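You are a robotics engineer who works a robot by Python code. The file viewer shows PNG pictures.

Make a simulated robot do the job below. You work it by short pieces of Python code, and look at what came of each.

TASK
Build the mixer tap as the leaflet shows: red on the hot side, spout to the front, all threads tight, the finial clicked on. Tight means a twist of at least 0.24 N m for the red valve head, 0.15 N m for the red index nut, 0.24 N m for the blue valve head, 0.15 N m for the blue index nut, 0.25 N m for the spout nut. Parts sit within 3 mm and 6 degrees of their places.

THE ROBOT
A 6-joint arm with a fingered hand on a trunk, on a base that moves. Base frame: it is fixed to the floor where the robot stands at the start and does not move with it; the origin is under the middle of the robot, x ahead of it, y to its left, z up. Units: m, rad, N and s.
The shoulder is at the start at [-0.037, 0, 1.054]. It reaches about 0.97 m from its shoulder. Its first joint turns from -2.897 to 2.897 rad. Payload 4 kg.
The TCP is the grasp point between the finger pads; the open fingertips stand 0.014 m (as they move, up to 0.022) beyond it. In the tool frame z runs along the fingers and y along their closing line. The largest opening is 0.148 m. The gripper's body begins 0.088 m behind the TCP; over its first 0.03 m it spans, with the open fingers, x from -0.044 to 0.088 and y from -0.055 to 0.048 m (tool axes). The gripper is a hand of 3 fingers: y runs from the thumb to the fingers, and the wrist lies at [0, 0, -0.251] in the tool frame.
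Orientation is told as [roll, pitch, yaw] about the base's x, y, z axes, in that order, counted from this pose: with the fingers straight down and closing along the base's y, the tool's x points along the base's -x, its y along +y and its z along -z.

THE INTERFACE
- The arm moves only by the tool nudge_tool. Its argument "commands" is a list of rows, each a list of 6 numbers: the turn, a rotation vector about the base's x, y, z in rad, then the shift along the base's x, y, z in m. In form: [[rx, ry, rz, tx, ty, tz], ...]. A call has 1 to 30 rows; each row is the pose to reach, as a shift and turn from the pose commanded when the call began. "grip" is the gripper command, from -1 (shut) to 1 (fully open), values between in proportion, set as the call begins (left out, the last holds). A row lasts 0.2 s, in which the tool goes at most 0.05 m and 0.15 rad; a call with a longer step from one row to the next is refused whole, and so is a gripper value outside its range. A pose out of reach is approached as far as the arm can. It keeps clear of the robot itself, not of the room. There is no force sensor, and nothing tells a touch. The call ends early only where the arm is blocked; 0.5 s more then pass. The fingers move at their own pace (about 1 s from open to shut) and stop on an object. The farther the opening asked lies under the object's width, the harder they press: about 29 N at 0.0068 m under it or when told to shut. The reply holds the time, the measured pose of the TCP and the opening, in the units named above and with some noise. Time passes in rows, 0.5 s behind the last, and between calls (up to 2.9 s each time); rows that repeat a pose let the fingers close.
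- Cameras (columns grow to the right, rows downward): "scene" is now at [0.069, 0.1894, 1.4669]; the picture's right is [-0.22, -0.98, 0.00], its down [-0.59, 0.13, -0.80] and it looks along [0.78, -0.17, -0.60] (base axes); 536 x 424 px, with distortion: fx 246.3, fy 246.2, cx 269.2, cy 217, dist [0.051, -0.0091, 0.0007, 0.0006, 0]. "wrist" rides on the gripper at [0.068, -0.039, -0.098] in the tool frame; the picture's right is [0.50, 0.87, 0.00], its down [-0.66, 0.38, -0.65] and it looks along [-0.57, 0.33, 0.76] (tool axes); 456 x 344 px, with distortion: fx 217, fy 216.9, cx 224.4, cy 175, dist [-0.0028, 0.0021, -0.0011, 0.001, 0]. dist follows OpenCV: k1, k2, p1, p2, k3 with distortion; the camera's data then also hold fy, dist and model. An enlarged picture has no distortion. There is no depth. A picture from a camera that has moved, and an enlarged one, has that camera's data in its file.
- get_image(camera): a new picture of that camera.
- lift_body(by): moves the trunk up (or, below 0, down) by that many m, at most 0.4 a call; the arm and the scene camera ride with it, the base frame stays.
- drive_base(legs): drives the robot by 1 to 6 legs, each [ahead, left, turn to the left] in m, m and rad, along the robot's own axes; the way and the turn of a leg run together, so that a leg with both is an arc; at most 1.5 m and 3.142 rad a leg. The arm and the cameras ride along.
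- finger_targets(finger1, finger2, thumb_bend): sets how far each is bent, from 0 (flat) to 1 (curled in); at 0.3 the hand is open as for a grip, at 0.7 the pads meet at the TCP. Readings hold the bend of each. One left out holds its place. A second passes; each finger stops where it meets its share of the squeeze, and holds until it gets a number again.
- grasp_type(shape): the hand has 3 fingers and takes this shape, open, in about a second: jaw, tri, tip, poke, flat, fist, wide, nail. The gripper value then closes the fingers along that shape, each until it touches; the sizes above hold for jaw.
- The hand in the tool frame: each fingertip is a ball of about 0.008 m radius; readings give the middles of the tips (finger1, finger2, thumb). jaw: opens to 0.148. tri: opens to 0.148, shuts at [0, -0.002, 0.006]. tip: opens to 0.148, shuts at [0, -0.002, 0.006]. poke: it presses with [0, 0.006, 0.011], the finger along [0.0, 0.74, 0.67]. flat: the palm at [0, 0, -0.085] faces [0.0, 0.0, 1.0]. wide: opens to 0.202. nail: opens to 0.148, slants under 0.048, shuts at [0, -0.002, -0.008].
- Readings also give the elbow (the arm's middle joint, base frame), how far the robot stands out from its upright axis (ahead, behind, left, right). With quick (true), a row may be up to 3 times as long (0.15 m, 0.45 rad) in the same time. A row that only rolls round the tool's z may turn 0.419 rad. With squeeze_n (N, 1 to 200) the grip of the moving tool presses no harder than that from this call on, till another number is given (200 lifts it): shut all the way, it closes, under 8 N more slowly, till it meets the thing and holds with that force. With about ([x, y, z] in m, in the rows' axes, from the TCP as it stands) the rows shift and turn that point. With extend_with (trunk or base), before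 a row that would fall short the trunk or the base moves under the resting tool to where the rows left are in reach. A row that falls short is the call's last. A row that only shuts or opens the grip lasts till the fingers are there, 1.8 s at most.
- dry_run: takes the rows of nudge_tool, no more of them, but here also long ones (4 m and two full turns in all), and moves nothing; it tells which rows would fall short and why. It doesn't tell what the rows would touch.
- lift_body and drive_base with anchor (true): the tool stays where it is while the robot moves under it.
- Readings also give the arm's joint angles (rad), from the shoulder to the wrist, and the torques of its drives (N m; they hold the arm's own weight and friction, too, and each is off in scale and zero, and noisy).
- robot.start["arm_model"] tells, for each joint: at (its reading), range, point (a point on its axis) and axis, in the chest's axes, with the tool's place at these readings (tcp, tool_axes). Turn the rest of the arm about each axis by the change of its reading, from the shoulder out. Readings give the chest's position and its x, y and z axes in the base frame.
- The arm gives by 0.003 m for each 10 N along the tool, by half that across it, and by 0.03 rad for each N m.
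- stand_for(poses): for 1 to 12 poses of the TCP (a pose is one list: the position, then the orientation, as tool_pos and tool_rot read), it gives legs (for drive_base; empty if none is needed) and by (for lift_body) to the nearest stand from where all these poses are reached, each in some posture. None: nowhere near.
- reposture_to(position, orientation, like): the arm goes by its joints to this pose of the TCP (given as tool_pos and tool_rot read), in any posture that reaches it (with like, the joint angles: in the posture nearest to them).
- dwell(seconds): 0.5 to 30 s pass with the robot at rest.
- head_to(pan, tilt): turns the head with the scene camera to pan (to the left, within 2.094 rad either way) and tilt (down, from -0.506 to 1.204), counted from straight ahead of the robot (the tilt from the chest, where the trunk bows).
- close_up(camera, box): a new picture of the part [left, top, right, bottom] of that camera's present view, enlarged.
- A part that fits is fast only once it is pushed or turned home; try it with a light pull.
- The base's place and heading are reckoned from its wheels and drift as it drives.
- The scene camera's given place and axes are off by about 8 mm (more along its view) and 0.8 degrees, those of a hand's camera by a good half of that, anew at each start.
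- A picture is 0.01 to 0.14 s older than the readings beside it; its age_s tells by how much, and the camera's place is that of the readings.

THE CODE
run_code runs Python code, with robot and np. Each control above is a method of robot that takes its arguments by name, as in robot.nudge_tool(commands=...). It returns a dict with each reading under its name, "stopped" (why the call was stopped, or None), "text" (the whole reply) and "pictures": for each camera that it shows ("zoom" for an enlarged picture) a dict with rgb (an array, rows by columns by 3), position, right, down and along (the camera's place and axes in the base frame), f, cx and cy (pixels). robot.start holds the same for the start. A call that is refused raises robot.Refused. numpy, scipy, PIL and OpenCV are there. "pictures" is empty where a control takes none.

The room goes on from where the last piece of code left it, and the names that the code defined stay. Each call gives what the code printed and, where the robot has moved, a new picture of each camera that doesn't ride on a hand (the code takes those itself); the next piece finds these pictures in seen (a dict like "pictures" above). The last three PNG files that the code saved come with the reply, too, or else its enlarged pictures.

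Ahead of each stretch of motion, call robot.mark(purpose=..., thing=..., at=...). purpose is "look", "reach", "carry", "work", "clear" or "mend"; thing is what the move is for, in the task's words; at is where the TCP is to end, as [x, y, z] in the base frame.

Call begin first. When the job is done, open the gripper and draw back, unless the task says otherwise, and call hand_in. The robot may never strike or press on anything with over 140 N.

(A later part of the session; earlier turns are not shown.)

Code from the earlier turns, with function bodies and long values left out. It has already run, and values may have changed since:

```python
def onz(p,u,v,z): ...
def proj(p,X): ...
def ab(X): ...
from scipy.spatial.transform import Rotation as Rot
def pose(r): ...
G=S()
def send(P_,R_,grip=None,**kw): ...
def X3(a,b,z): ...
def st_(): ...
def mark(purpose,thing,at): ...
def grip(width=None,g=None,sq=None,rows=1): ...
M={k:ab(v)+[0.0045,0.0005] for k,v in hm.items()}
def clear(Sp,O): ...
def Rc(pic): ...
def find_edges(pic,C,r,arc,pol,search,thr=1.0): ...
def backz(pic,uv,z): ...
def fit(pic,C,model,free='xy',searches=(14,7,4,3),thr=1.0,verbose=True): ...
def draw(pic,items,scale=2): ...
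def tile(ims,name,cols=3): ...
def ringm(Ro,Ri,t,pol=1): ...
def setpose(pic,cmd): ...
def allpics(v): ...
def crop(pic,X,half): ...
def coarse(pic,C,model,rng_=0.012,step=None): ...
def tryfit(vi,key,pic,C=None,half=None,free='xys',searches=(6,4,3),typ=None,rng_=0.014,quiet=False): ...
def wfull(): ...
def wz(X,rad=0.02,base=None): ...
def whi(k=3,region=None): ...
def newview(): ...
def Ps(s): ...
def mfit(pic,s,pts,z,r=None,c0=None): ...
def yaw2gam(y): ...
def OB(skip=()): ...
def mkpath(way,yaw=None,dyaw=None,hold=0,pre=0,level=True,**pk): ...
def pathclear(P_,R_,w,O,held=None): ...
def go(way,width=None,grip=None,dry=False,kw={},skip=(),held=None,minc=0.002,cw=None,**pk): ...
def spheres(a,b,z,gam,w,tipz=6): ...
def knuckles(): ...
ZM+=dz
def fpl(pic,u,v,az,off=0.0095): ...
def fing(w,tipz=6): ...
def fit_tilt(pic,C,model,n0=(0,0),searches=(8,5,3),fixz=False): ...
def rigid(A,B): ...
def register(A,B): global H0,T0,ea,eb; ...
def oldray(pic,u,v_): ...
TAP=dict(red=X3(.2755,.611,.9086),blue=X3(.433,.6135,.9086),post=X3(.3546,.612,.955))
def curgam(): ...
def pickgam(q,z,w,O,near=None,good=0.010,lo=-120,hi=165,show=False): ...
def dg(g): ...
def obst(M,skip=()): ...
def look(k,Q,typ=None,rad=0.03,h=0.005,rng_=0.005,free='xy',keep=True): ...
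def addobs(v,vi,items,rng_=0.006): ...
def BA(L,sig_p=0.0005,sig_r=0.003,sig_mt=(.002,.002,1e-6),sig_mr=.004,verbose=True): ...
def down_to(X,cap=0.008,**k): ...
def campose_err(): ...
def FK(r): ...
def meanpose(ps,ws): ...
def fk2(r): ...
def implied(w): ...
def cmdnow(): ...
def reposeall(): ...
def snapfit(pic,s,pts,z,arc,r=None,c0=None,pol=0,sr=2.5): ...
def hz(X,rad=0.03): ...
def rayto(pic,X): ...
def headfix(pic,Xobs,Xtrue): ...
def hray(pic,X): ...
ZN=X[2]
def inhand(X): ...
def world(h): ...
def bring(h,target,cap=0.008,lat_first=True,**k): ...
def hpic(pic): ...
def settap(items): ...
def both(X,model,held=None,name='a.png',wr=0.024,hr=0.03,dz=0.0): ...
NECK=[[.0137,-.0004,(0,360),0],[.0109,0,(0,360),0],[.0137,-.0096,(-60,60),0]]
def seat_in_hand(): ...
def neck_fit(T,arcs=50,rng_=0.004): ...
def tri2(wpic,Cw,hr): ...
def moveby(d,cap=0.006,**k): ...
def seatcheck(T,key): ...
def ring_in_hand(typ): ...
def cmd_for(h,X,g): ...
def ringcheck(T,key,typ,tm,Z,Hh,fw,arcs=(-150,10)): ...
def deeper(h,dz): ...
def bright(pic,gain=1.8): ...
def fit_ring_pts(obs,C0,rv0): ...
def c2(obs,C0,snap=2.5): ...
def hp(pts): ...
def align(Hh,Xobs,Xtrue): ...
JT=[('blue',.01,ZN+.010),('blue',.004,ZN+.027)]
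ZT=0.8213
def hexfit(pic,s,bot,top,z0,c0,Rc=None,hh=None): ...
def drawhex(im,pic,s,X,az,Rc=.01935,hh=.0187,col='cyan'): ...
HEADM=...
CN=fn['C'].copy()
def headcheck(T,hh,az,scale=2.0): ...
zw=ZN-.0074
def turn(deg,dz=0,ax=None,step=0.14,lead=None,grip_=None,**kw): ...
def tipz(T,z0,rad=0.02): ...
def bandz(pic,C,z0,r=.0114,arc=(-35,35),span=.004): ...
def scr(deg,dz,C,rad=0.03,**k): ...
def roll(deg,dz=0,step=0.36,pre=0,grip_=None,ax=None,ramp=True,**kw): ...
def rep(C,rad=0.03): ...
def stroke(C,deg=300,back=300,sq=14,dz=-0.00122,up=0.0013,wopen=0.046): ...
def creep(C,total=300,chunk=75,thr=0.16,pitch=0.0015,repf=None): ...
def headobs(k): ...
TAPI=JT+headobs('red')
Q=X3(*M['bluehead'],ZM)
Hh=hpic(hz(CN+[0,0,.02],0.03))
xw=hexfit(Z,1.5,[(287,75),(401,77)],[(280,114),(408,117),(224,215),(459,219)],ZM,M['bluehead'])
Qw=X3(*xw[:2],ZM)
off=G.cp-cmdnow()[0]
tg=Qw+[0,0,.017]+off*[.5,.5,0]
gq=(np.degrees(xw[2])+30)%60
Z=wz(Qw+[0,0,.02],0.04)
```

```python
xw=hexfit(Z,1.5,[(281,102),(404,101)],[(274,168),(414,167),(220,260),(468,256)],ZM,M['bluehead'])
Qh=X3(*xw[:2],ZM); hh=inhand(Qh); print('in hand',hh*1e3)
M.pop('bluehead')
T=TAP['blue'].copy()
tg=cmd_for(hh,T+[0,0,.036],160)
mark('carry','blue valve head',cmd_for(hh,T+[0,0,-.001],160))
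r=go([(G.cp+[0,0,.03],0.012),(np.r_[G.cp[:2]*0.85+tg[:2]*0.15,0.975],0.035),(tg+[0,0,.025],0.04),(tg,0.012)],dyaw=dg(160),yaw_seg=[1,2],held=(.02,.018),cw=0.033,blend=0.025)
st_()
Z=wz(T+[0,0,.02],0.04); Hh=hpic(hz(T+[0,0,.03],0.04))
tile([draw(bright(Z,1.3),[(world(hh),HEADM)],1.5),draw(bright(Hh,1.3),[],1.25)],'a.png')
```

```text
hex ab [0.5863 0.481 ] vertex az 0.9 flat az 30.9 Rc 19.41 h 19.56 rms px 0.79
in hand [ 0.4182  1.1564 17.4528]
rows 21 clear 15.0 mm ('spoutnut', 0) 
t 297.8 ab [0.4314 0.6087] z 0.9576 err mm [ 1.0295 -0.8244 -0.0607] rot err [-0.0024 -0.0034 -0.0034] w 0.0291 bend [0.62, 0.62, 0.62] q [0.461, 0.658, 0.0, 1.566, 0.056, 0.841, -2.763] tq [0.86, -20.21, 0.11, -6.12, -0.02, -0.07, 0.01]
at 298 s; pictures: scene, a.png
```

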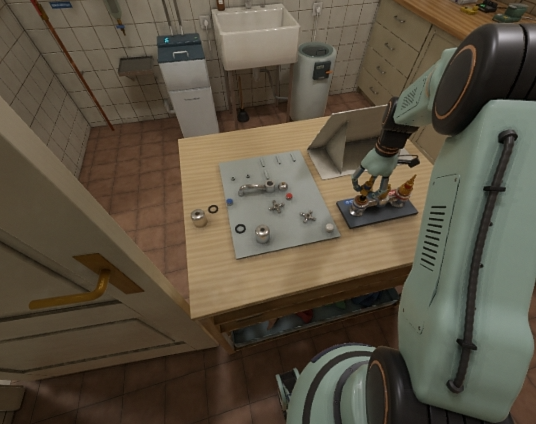

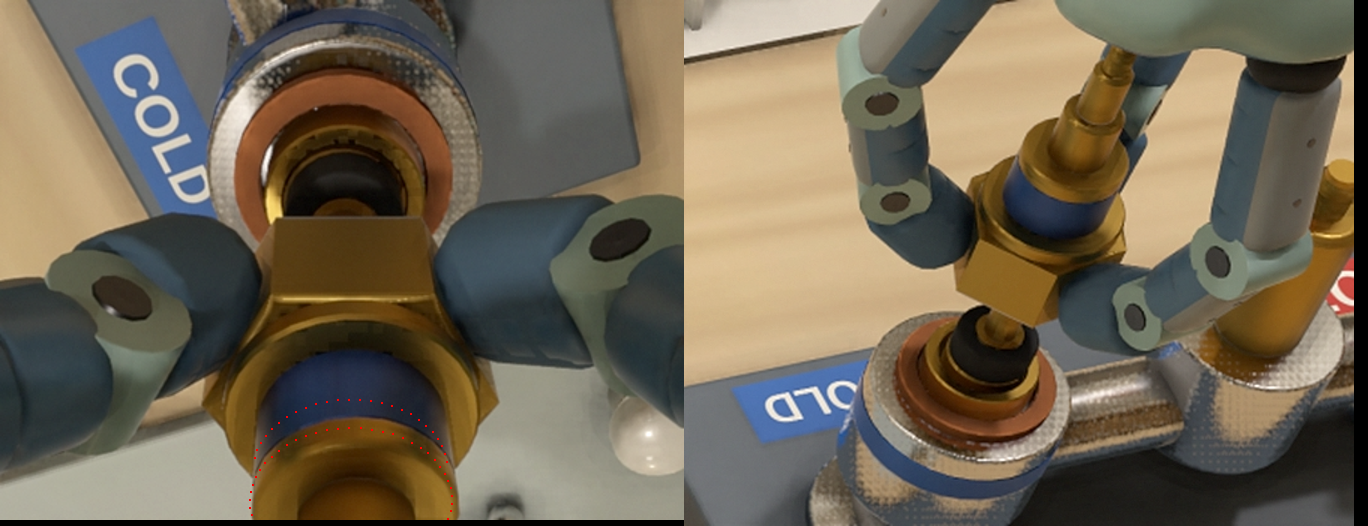

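```python
HEADM[0][1]=.035
zb=world(hh)[2]
x1=hexfit(Z,1.5,[(278,217),(421,216)],[(270,296),(433,294),(203,402),(498,399)],zb,ab(world(hh)),Rc=.01935,hh=.0187)
Xh=X3(*x1[:2],zb); print('hex',Xh,'pred',world(hh))
Zn=wz(T,0.024); Hn=hpic(hz(T+[0,0,.025],0.03))
fn=fit(Zn,T,[[0.0137, -0.0004, (-90, 90), 0], [0.0109, 0, (-90, 90), 0], [0.0137, -0.0096, (-60, 60), 0]],'xy',searches=(6,4,3))
fw0=fit(Zn,np.r_[fn['C'][:2],zw],[[.0195,0,(-100,100),0]],'xyr',searches=(10,6,4,3))
im=draw(bright(Hn,1.3),[(fn['C'],NECK),(Xh,HEADM)],1.6); drawhex(im,Hn,1.6,Xh,x1[2])
tile([draw(bright(Zn,1.4),[(fn['C'],NECK),(fw0['C'],fw0['model'])],1.5),im],'a.png')
```

```text
hex ab [0.4321 0.6095] vertex az 10.3 flat az 40.3 Rc 18.00 h 16.00 rms px 1.08
hex [ 1.0257 -0.0641  0.9405] pred [ 1.0253 -0.0637  0.9405]
C [ 1.0252 -0.0631  0.9042] r [13.7, 10.9, 13.7] n [46, 48, 28] rms 0.56
C [ 1.025  -0.0635  0.8968] r [np.float64(19.69)] n [62] rms 0.3
at 298 s; pictures: a.png
```

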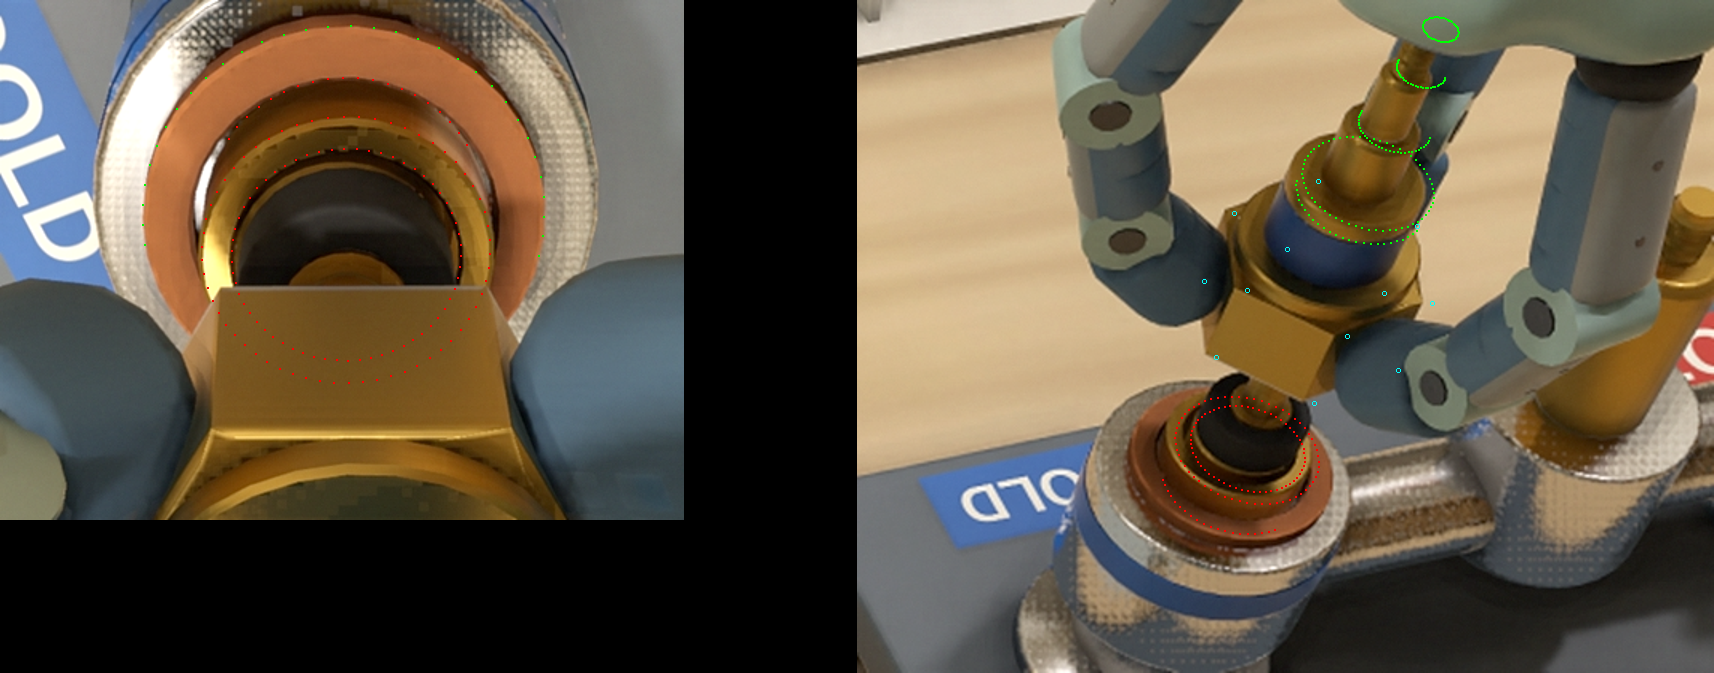

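```python
hh=inhand(Xh); CN=fn['C'].copy(); rw=fw0['model'][0][0]
d=CN+[0,0,.0025]-Xh; d[:2]*=0.6
r=go([(G.cp+d*[1,1,.25],0.008),(G.cp+d,0.008)],vend=.003,vstart=.005,blend=.003,minc=-1)
st_()
Z=wz(CN+[0,0,.004],0.03)
fw1=fit(Z,fw0['C'],[[rw,0,(-45,45),0]],'xy',searches=(6,4,2.5))
Xh2=world(hh); CN2=CN+(fw1['C']-fw0['C']); print('wrist rel',(Xh2-CN2)*1e3)
Hn2=hpic(hz(CN+[0,0,.015],0.025))
a=draw(bright(Z,1.6),[(fw1['C'],[[rw,0,(-60,60),0]])],1.5); drawhex(a,Z,1.5,Xh2,x1[2])
im=draw(bright(Hn2,1.5),[(fw0['C'],[[rw,0,(-90,90),0]]),(CN+(Xh2-CN2),HEADM)],1.6); drawhex(im,Hn2,1.6,CN+(Xh2-CN2),x1[2]); tile([a,im],'a.png')
```

```text
rows 5 clear 2.9 mm ('tapblue', 4) 
t 299.2 ab [0.4294 0.6092] z 0.9236 err mm [ 0.8303  0.4743 -0.3035] rot err [-0.0017 -0.0015 -0.0034] w 0.0292 bend [0.62, 0.62, 0.62] q [0.459, 0.712, 0.0, 1.574, 0.059, 0.778, -2.766] tq [1.02, -20.43, 0.13, -6.1, 0.03, -0.04, 0.03]
C [ 1.0246 -0.0632  0.8968] r [np.float64(19.69)] n [30] rms 0.16
wrist rel [ 0.6502 -0.0665  3.0083]
at 299 s; pictures: scene, a.png
```

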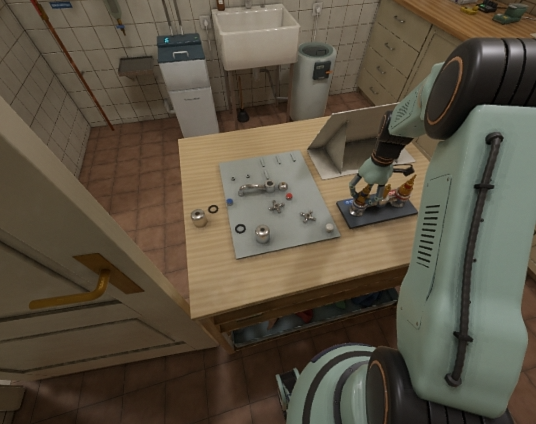

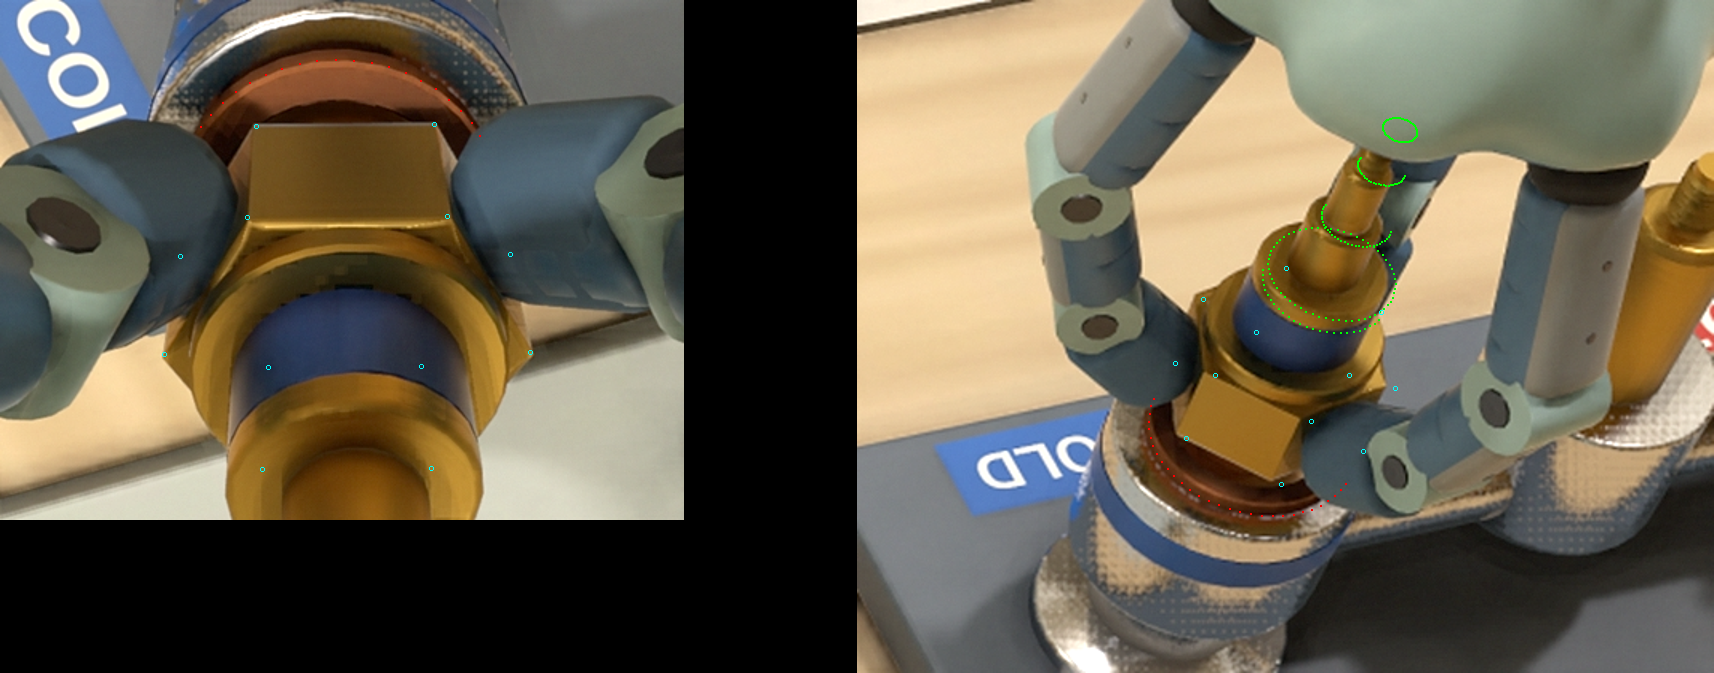

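```python
uv=proj(Hn2,CN[None])[0]+np.array([-10,-4])/1.6; XOBS=onz(Hn2,uv[0],uv[1],CN[2]); print((XOBS-CN)*1e3)
COL='blue'; HAL=(XOBS,CN.copy())
def rep(C,rad=0.03):
    r=G.last; Hx=hpic(hz(C+[0,0,.028],rad))
    if HAL: Hx=align(Hx,*HAL)
    zb=(bandz(Hx,C,ZN+.031,span=.006)-ZN-.035)*1e3
    p,R=pose(r); e=Rot.from_matrix(R@G.cR.T).as_rotvec()
    print('gam %.0f q7 %.3f bottom %.2f tcp z %.4f zerr %.1f tq2 %.1f tq7 %.2f yawerr %.4f w %.4f'%(curgam(),r['joint angles'][6],zb,p[2],(p[2]-G.cp[2])*1e3,r['joint torques'][1],r['joint torques'][6],e[2],r['width']))
    return Hx
rep(CN)
d=np.array([-0.0005,0,-0.0055])
r=go([(G.cp+d*[1,1,.3],0.003),(G.cp+d,0.003)],vend=.002,vstart=.003,blend=.001,minc=-1)
Ha_=rep(CN)
Z=wz(CN+[0,0,.004],0.03)
tile([draw(bright(Z,1.5),[(fw0['C'],[[rw,0,(-60,60),0]])],1.5),draw(bright(Ha_,1.3),[(CN+[0,0,-.0012],HEADM)],1.25)],'a.png')
```

```text
[-0.462  -1.9808  0.    ]
gam 160 q7 -2.766 bottom 1.50 tcp z 0.9236 zerr -0.3 tq2 -20.4 tq7 0.03 yawerr -0.0034 w 0.0292
rows 2 clear 1.0 mm ('tapblue', 1) 
gam 160 q7 -2.768 bottom -0.87 tcp z 0.9205 zerr 2.1 tq2 -18.4 tq7 -0.07 yawerr -0.0034 w 0.0292
at 300 s; pictures: scene, a.png
```

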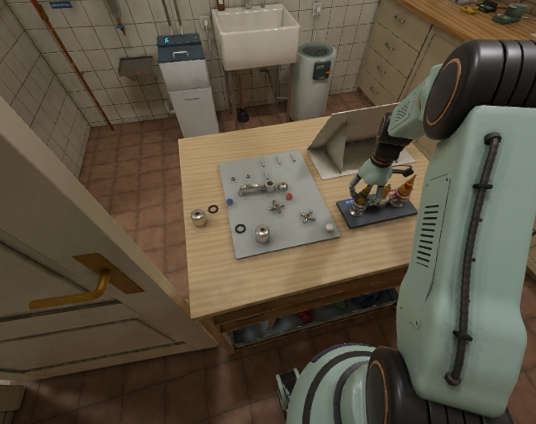

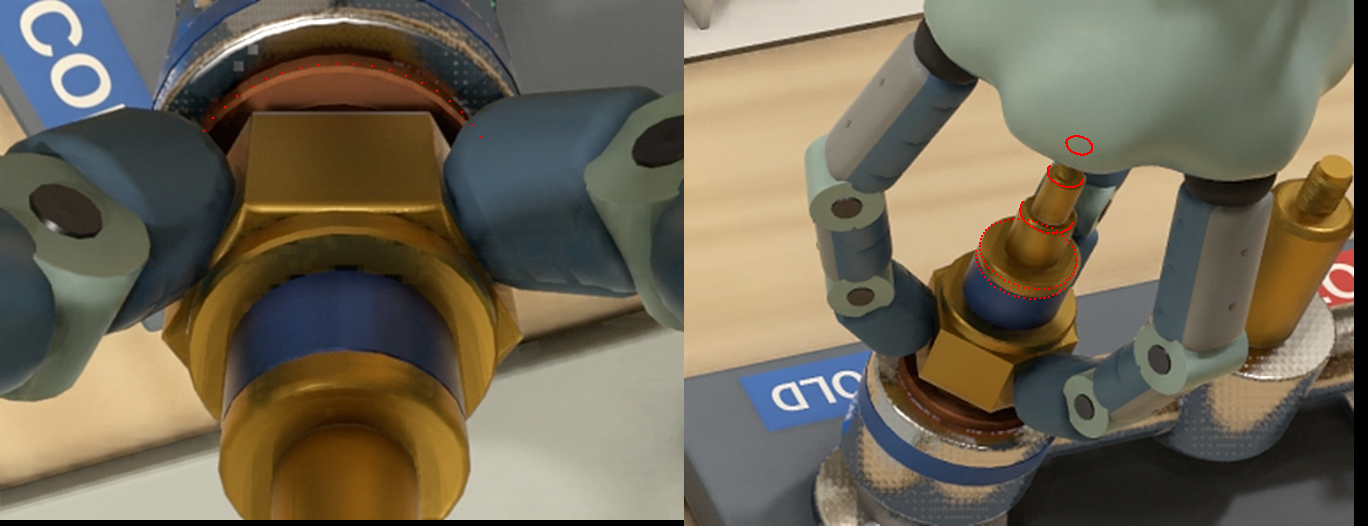

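```python
AX=G.cp+G.cR@np.r_[hh[:2]*0.7,0]
mark('work','blue valve head',G.cp+[0,0,-.003])
r=roll(-322,dz=-0.0017,ax=AX,step=0.2); Hb_=rep(CN)
Z=wz(CN+[0,0,.01],0.035)
tile([draw(bright(Z,1.3),[],1.5),draw(bright(Hb_,1.3),[(CN+[0,0,-.0012],HEADM)],1.25)],'a.png')
```

```text
gam -162 q7 2.854 bottom -2.25 tcp z 0.9186 zerr 1.9 tq2 -17.9 tq7 0.00 yawerr -0.0036 w 0.0290
at 306 s; pictures: scene, a.png
```

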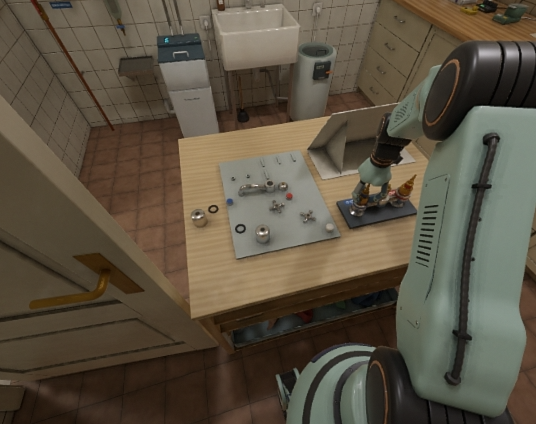

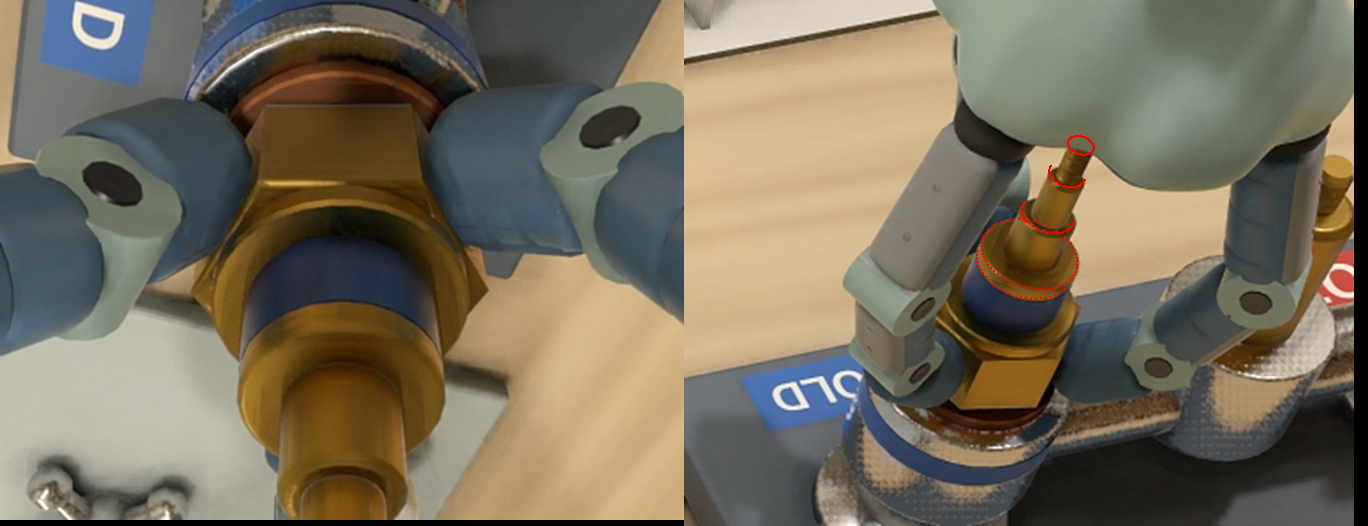

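```python
Hb_=stroke(CN,up=0.0)
if G.last['joint torques'][6]<0.16: Hb_=stroke(CN)
Z=wz(CN+[0,0,.01],0.035)
tile([draw(bright(Z,1.3),[],1.5),draw(bright(Hb_,1.3),[(CN+[0,0,-.0012],HEADM)],1.25)],'a.png')
```

```text
gam 138 q7 -2.389 bottom -2.05 tcp z 0.9173 zerr 0.6 tq2 -20.0 tq7 -0.01 yawerr 0.0016 w 0.0287
gam -162 q7 2.847 bottom -3.46 tcp z 0.9158 zerr 0.3 tq2 -21.2 tq7 -0.01 yawerr -0.0016 w 0.0286
gam 138 q7 -2.388 bottom -3.23 tcp z 0.9166 zerr -0.2 tq2 -20.0 tq7 0.02 yawerr -0.0024 w 0.0297
gam -162 q7 2.852 bottom -4.57 tcp z 0.9149 zerr -0.7 tq2 -22.4 tq7 -0.05 yawerr -0.0016 w 0.0302
at 328 s; pictures: scene, a.png
```

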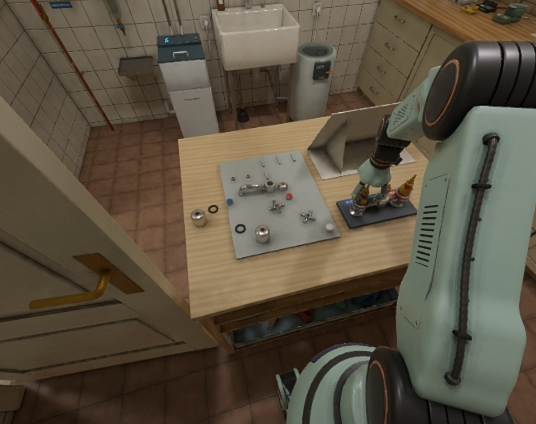

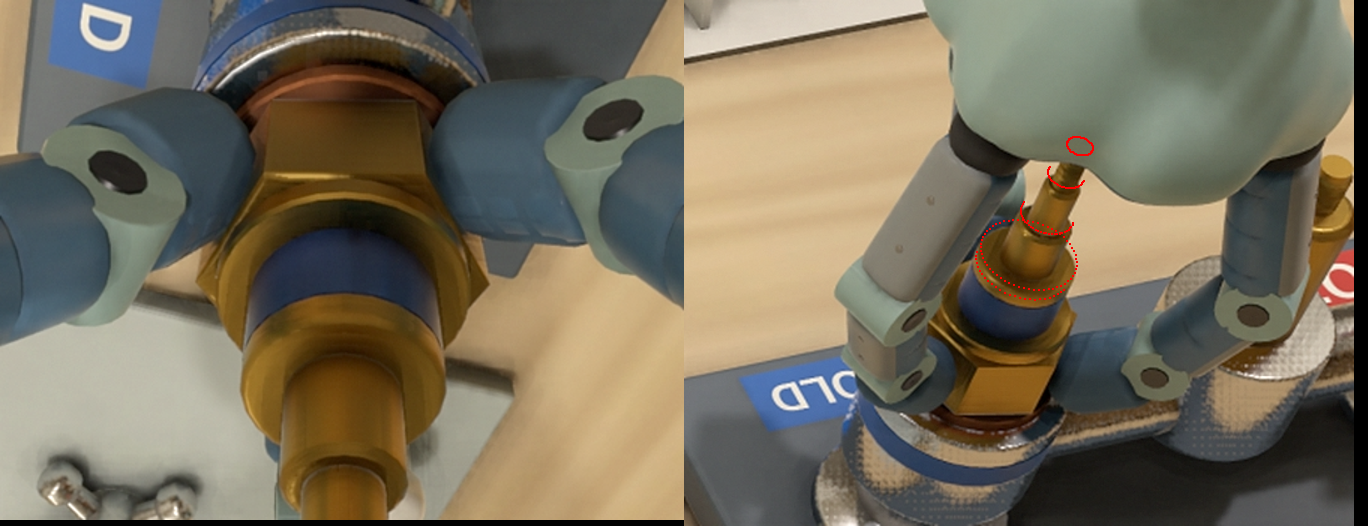

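```python
grip(width=0.046); roll(300,dz=0.0012,ax=AX); grip(g=-1,sq=14); rep(CN)
r=roll(-155,dz=-0.00065,ax=AX,step=0.25); Hb_=rep(CN)
if r['joint torques'][6]<0.45: Hb_=creep(CN,total=140,chunk=20,thr=0.45)
Z=wz(CN+[0,0,.01],0.035)
tile([draw(bright(Z,1.3),[],1.5),draw(bright(Hb_,1.3),[],1.25)],'a.png')
```

```text
gam 138 q7 -2.386 bottom -4.56 tcp z 0.9165 zerr -0.3 tq2 -20.2 tq7 -0.07 yawerr -0.0024 w 0.0302
gam -17 q7 0.328 bottom -7.07 tcp z 0.9165 zerr 0.4 tq2 -19.8 tq7 0.00 yawerr -0.0013 w 0.0296
gam -37 q7 0.674 bottom -5.33 tcp z 0.9165 zerr 0.5 tq2 -20.6 tq7 0.09 yawerr 0.0067 w 0.0292
gam -57 q7 1.023 bottom -5.41 tcp z 0.9163 zerr 0.4 tq2 -20.8 tq7 0.28 yawerr 0.0038 w 0.0289
gam -77 q7 1.365 bottom -5.27 tcp z 0.9173 zerr 1.4 tq2 -20.0 tq7 0.60 yawerr 0.0139 w 0.0289
twist rises after 60
at 341 s; pictures: scene, a.png
```

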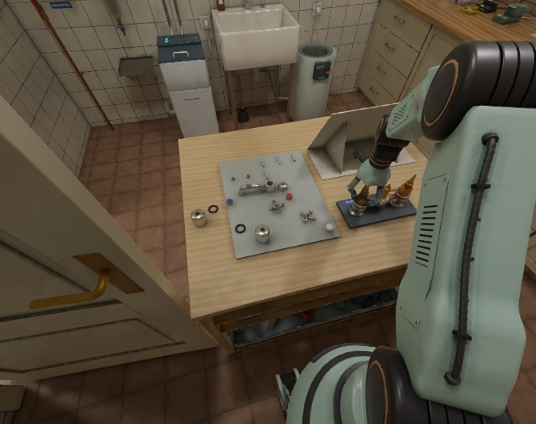

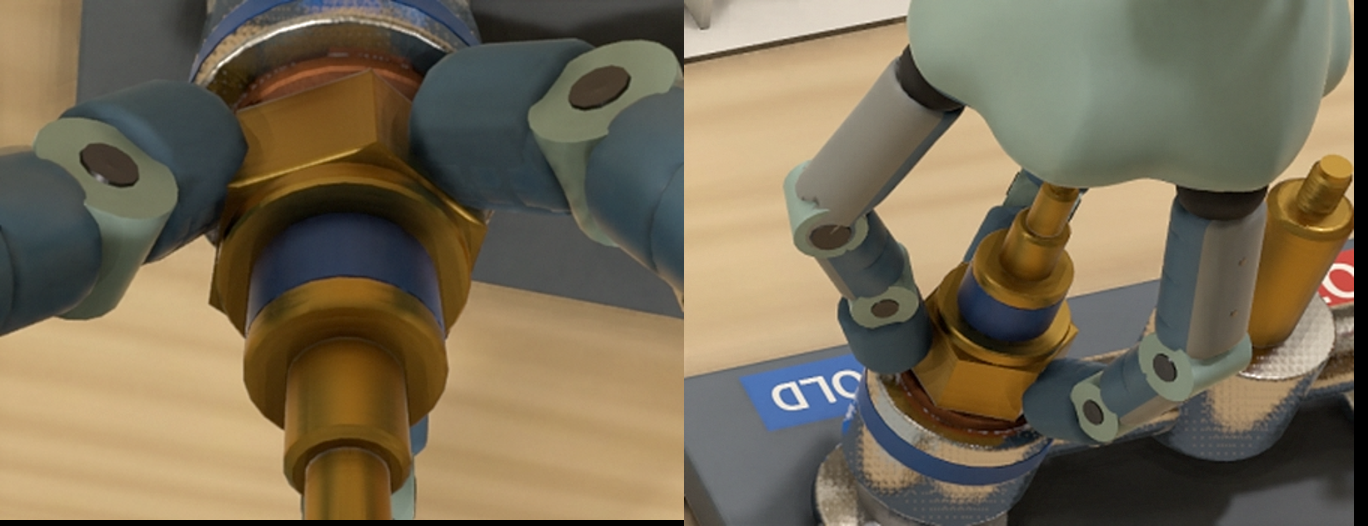

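```python
SHM=[[.0232,0,(-80,80),0],[.0077,.05,(-180,180),0],[.0232,.043,(-80,80),0]]
QA=X3(*M['shroudA'],ZT); QB=X3(*M['shroudB'],ZM)
H1=hpic(hz(QB+[0,0,.025],0.035)); H2=hpic(hz(QA+[0,0,.025],0.035))
tile([draw(bright(H1,1.2),[(QB,SHM)],1.25),draw(bright(H2,1.2),[(QA,SHM)],1.25)],'a.png')
for k,q,z in (('shroudB',M['shroudB'],ZM),('shroudA',M['shroudA'],ZT)): pickgam(q,z+.04,0.062,OB((k,)),show=True)
for k in('red','blue'):
    O_=[o for o in OB() if o[0]=='tappost']; print(k,[(g,round(clear(spheres(*ab(TAP[k]),ZN-.0096+.04,g,.058,7),O_)[0]*1e3)) for g in range(90,180,10)])
```

```text
[(0, 29), (5, 28), (10, 27), (15, 26), (20, 25), (25, 25), (30, 25), (35, 25), (40, 26), (45, 27), (50, 28), (55, 30), (60, 32), (65, 34), (70, 37), (75, 39), (80, 42), (85, 45), (90, 43), (95, 41), (100, 38), (105, 35), (110, 33), (115, 31)]
gamma -75 clear 27.1
[(0, 31), (5, 29), (10, 27), (15, 25), (20, 24), (25, 23), (30, 22), (35, 22), (40, 22), (45, 22), (50, 22), (55, 22), (60, 23), (65, 24), (70, 25), (75, 27), (80, 28), (85, 31), (90, 33), (95, 35), (100, 38), (105, 38), (110, 36), (115, 33)]
gamma -75 clear 21.6
red [(90, 21), (100, 30), (110, 39), (120, 48), (130, 41), (140, 32), (150, 23), (160, 15), (170, 9)]
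blue [(90, 23), (100, 15), (110, 9), (120, 7), (130, 8), (140, 14), (150, 21), (160, 30), (170, 39)]
at 341 s; pictures: a.png
```

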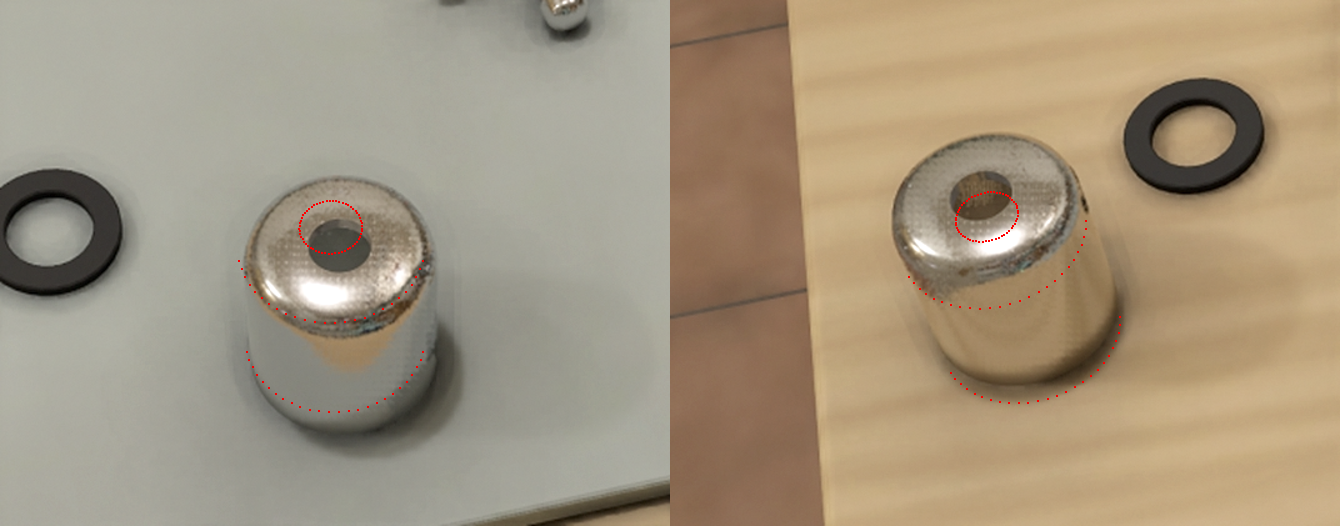

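```python
qb=ab(onz(H1,*Ps(1.25)(339,245),ZM+.05))+[-.001,.002]; qa=ab(onz(H2,*Ps(1.25)(981-670,195),ZT+.05)); print(qb,qa,M['shroudB'],M['shroudA'])
M['shroudB']=(qb*0.6+M['shroudB']*0.4); QB=X3(*M['shroudB'],ZM)
CB=CN.copy(); CR=np.array([0.9454,0.0752,ZN])
mark('clear','blue valve head',G.cp+[0,0,.09])
grip(width=0.05)
settap(headobs('red'))
mark('reach','shroud',QB+[0,0,.038])
r=go([(np.r_[G.cp[:2],1.015],0.025),(QB+[0,0,.17],0.045),(QB+[0,0,.085],0.02)],dyaw=dg(30),yaw_seg=[1,2],blend=0.015,skip=('shroudB',),minc=0.001)
TAPI=headobs('red')+headobs('blue'); settap(TAPI)
st_()
Z=wz(QB+[0,0,.035],0.04)
tile([draw(bright(Z,1.2),[(QB,SHM)],1.5)],'a.png')
```

```text
[0.7826 0.6336] [0.9818 0.5085] [0.7844 0.6261] [0.9809 0.5157]
rows 21 clear 9.3 mm ('tapblue', 0) 
t 346.7 ab [0.7832 0.6331] z 0.9127 err mm [ 2.096   1.3198 -1.8713] rot err [ 0.0077 -0.0015 -0.0006] w 0.0501 bend [0.57, 0.56, 0.56] q [-0.222, 0.592, 0.0, 1.854, -0.042, 0.614, 0.251] tq [0.15, -17.86, 0.14, -4.67, 0.07, 0.03, 0.02]
at 347 s; pictures: scene, a.png
```

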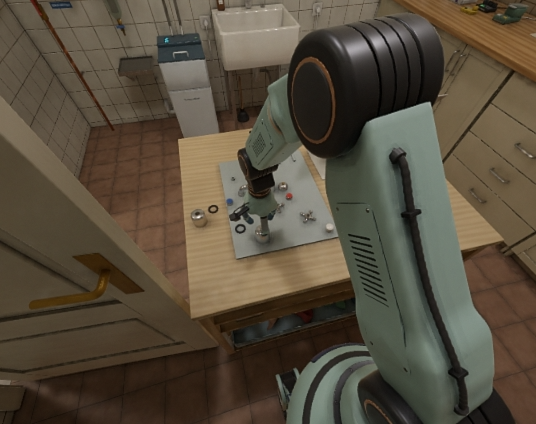

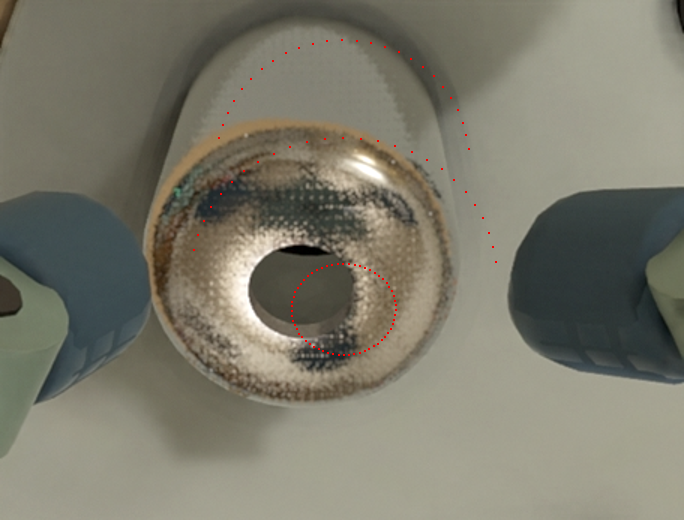

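```python
fb=snapfit(Z,1.5,[(196,83),(225,47),(262,24),(305,16),(350,24),(392,50),(422,88)],ZM,(-60,60),r=.0232)
fh=snapfit(Z,1.5,[(249,292),(265,259),(302,245),(338,259),(354,292),(338,325),(302,337),(265,324)],ZM+.05,(-180,180))
print(ab(fb['C']),ab(fh['C']))
tile([draw(bright(Z,1.2),[(fb['C'],SHM)],1.5)],'a.png')
```

```text
manual [ 1.2207 -0.3576  0.8296] 23.2 snap [ 1.2204 -0.3575  0.8296] 23.2 [40] 0.36
manual [ 1.22   -0.3574  0.8796] 7.59 snap [ 1.22   -0.3574  0.8796] 7.76 [110] 0.54
[0.7832 0.6377] [0.7828 0.6374]
at 347 s; pictures: a.png
```

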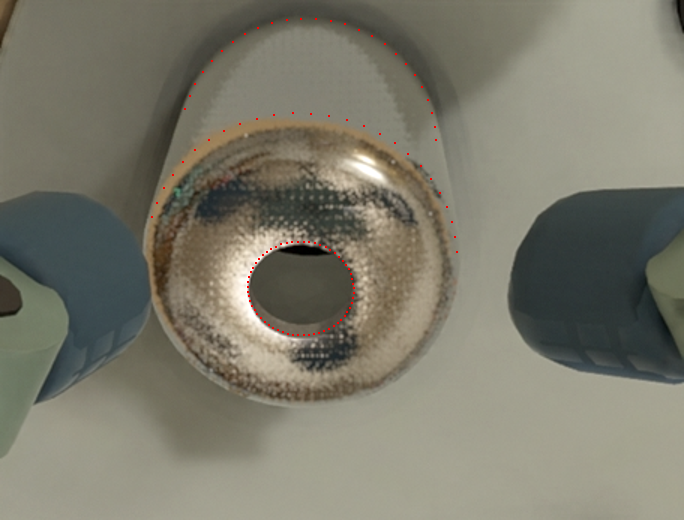

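```python
QB=np.r_[(fb['C'][:2]+fh['C'][:2])/2,ZM]; M['shroudB']=ab(QB)
off=G.cp-cmdnow()[0]; print('off',off*1e3)
tg=QB+[0,0,.038]+off*[.5,.5,0]
r=go([(tg+[0,0,.032],0.010),(tg,0.012)],dyaw=dg(35),skip=('shroudB',),vend=0.004,blend=0.005,width=0.062)
st_()
r=grip(g=-1,sq=15); st_()
Z=wz(QB+[0,0,.035],0.04)
tile([draw(bright(Z,1.2),[(QB,SHM)],1.5)],'a.png')
```

```text
off [-2.1826 -0.2299  0.34  ]
rows 5 clear 28.5 mm ('oringB', 4) 
t 348.2 ab [0.7814 0.6374] z 0.8679 err mm [0.1488 1.4469 0.3287] rot err [ 0.005   0.0034 -0.0009] w 0.0616 bend [0.53, 0.53, 0.53] q [-0.22, 0.679, 0.0, 1.873, -0.051, 0.504, 0.173] tq [-0.14, -17.88, -0.04, -4.57, 0.09, -0.02, -0.01]
t 349.6 ab [0.7814 0.6374] z 0.8677 err mm [0.1488 1.4469 0.1287] rot err [ 0.005   0.0034 -0.0009] w 0.0423 bend [0.59, 0.59, 0.59] q [-0.22, 0.679, 0.0, 1.873, -0.051, 0.503, 0.175] tq [0.05, -18.3, 0.12, -4.72, 0.06, 0.06, -0.02]
at 350 s; pictures: scene, a.png
```

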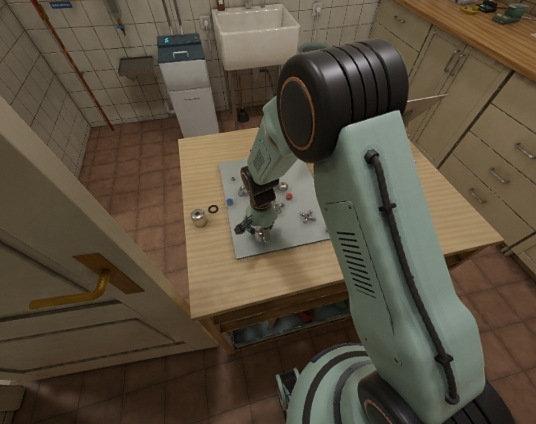

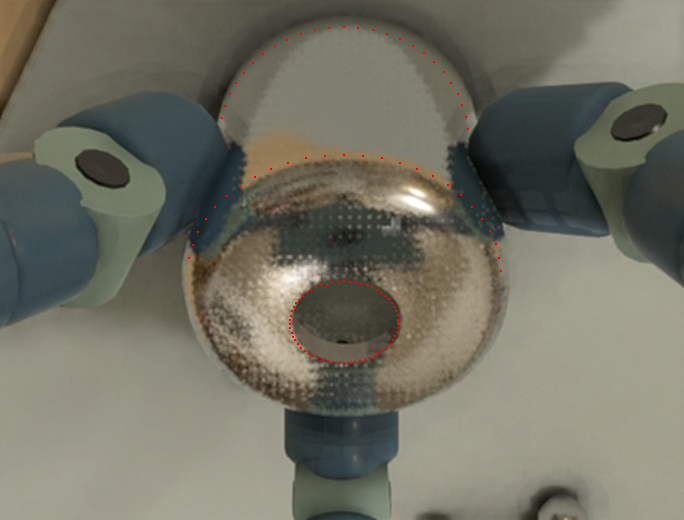

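```python
fh=fit(Z,QB+[0,0,.05],[[.0077,0,(-180,180),0]],'xy',searches=(4,3)); hh=inhand(fh['C']-[0,0,.05]); print(hh*1e3)
Zs0=Z
M.pop('shroudB')
ZTIP=ZN-.0056+.077
tg=cmd_for(hh,np.r_[CR[:2],ZTIP+.006],130)
mark('carry','shroud',cmd_for(hh,np.r_[CR[:2],ZN-.0096],130))
r=go([(G.cp+[0,0,.03],0.014),(np.r_[G.cp[:2]*0.8+tg[:2]*0.2,1.035],0.04),(tg+[0,0,.016],0.04),(tg,0.01)],dyaw=dg(130),yaw_seg=[1,2],held=(.0235,.039),cw=0.046,blend=0.03)
st_()
Z=wz(np.r_[CR[:2],ZTIP-.005],0.055); Hh=hpic(hz(np.r_[CR[:2],ZTIP-.005],0.055))
HB=CR+[0,0,-.0056]
tile([draw(bright(Z,1.3),[(HB,HEADM),(world(hh),SHM)],1.5),draw(bright(Hh,1.3),[(HB,HEADM),(world(hh),SHM)],1.25)],'a.png')
```

```text
C [ 1.2205 -0.3579  0.8796] r [7.7] n [93] rms 0.65
[ 0.5971  0.1172 38.6823]
rows 19 clear 18.2 mm ('tapred', 18) 
t 354.0 ab [0.2727 0.6058] z 1.0207 err mm [ 0.3379 -1.3155  0.4097] rot err [-0.0014  0.0001  0.0022] w 0.0423 bend [0.59, 0.6, 0.59] q [0.686, 0.824, 0.0, 1.059, 0.063, 1.192, -2.457] tq [1.03, -22.92, 0.34, -6.83, -0.02, -0.06, 0.01]
at 354 s; pictures: scene, a.png
```

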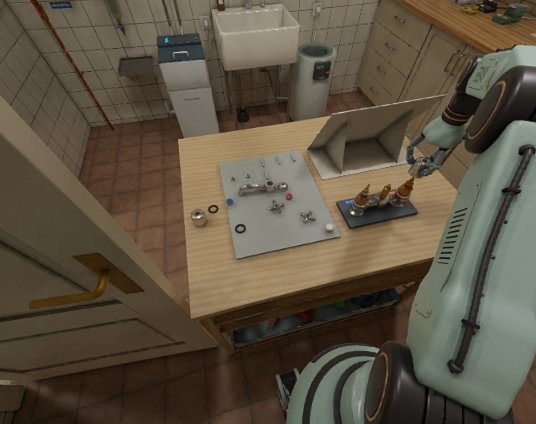

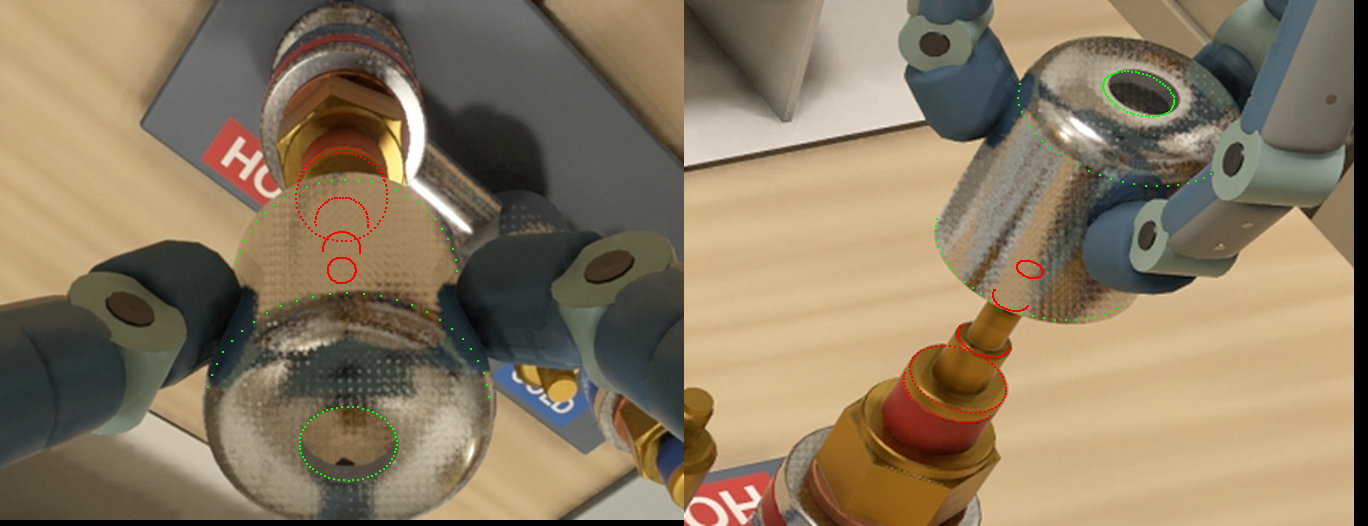

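```python
d=np.r_[CR[:2],0.921]-world(hh); print(d*1e3); d[:2]*=0.6
r=go([(G.cp+d*[1,1,.3],0.015),(G.cp+d,0.015)],vend=.004,vstart=.008,blend=.005,minc=-1)
st_()
def shcheck(C,al=None):
    X=world(hh); HB=C+[0,0,-.0056]
    Z=wz(np.r_[C[:2],X[2]+.022],0.042); Hh=hpic(hz(np.r_[C[:2],X[2]+.018],0.036))
    if al: Hh=align(Hh,*al)
    body=(C,[[.025,-.0096,(-70,70),0]])
    tile([draw(bright(Z,1.3),[(HB,HEADM[2:]),(X,SHM),body],1.5),draw(bright(Hh,1.3),[(HB,HEADM[2:]),(X,SHM),body],1.25)],'a.png'); print('shroud-axis',(X-C)*1e3); return Z,Hh
Z,Hh=shcheck(CR)
```

```text
[ -0.5444   1.4155 -60.7281]
rows 5 clear 12.9 mm ('tapred', 4) 
t 355.3 ab [0.2704 0.6077] z 0.9591 err mm [ 1.2645  0.7352 -0.4622] rot err [-0.0009 -0.002   0.0022] w 0.0423 bend [0.59, 0.6, 0.59] q [0.684, 0.89, 0.0, 1.112, 0.066, 1.073, -2.463] tq [1.91, -22.32, 0.38, -7.43, 0.0, -0.05, -0.09]
shroud-axis [ 1.2722  0.6025 16.8239]
at 355 s; pictures: scene, a.png
```

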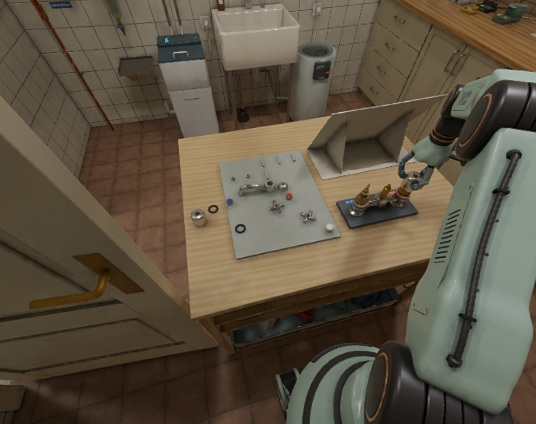

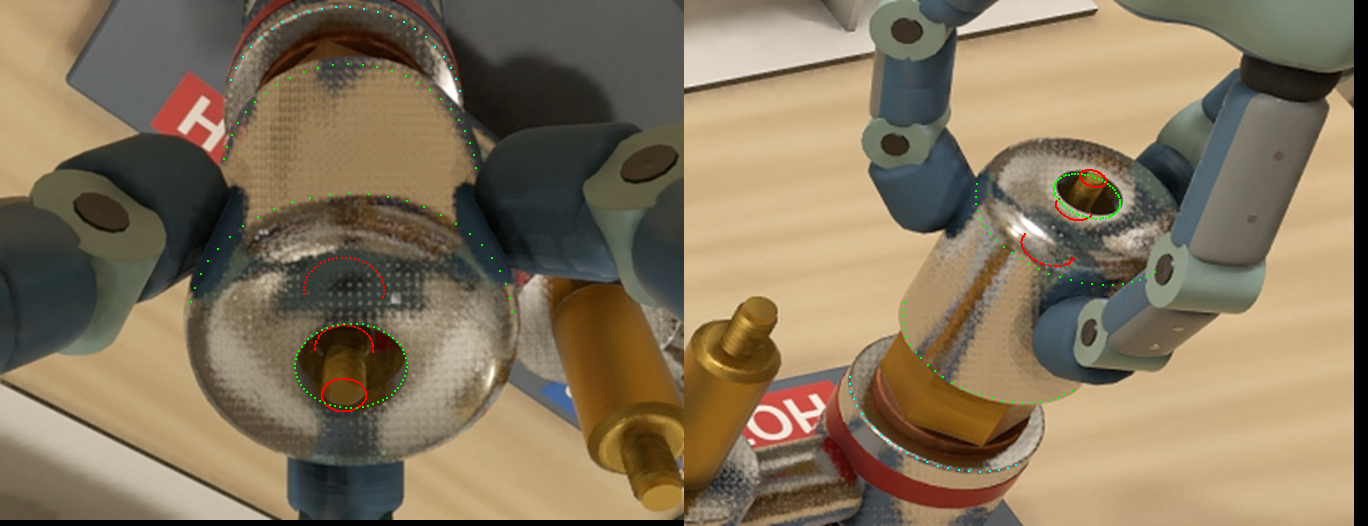

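```python
d=np.array([-0.0012,-0.0003,-0.0263])
r=go([(G.cp+d*[1,1,.12],0.004),(G.cp+d,0.006)],vend=.002,vstart=.003,blend=.002,minc=-1)
st_()
Z,Hh=shcheck(CR)
```

```text
rows 5 clear 2.5 mm ('tapred', 4) 
t 356.8 ab [0.2713 0.6062] z 0.9326 err mm [ 1.5645 -0.4648 -0.6622] rot err [-0.0014  0.0001  0.0022] w 0.0425 bend [0.59, 0.6, 0.59] q [0.679, 0.929, 0.0, 1.117, 0.068, 1.03, -2.463] tq [1.87, -23.02, -0.05, -6.54, 0.03, -0.02, -0.08]
shroud-axis [ 0.2964 -0.6888 -9.7651]
at 357 s; pictures: scene, a.png
```

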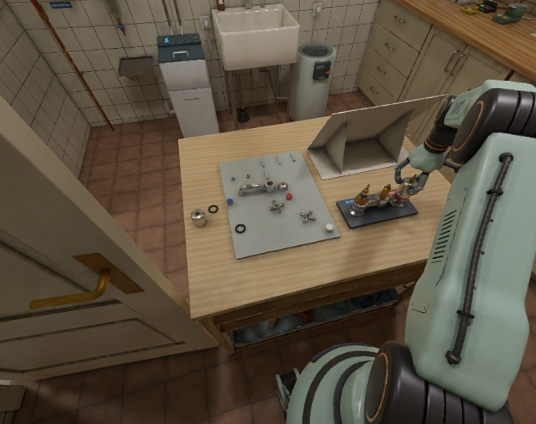

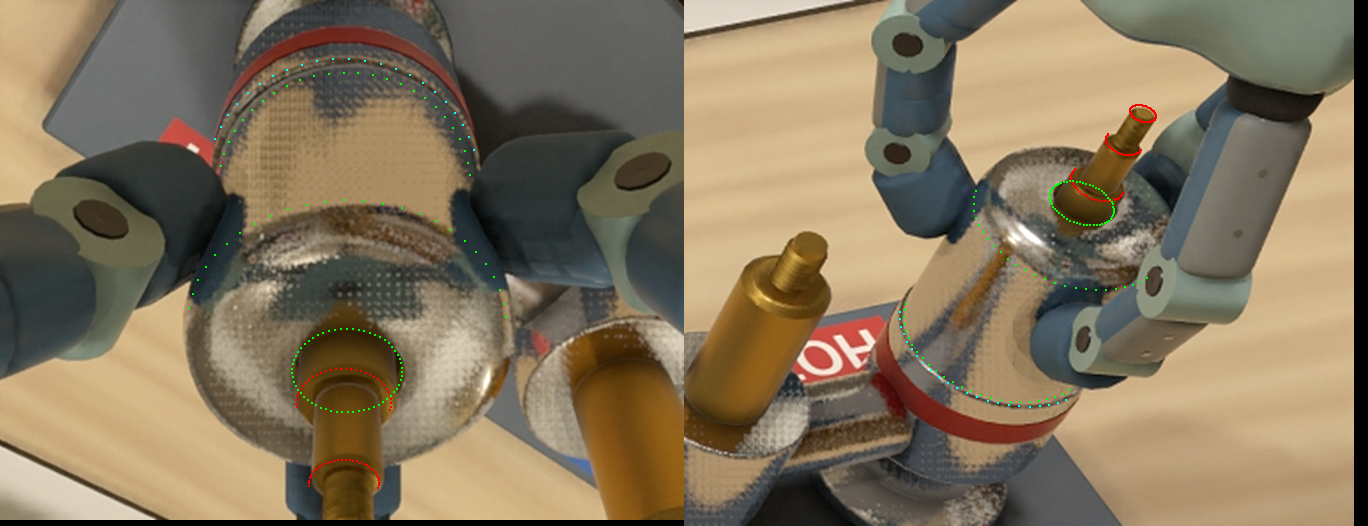

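```python
r=send([G.cp+[0,0,-.0012],G.cp+[0,0,-.0024]],[G.cR]*2); st_()
Z,Hh=shcheck(CR)
```

```text
t 357.3 ab [0.2711 0.6062] z 0.9321 err mm [ 1.4645 -0.2648  1.2378] rot err [-0.0014  0.0001  0.0022] w 0.0427 bend [0.59, 0.6, 0.59] q [0.681, 0.93, 0.0, 1.117, 0.068, 1.026, -2.463] tq [1.27, -19.56, 0.11, -5.59, 0.01, -0.12, -0.01]
shroud-axis [  0.0394  -0.0333 -10.2122]
at 357 s; pictures: scene, a.png
```

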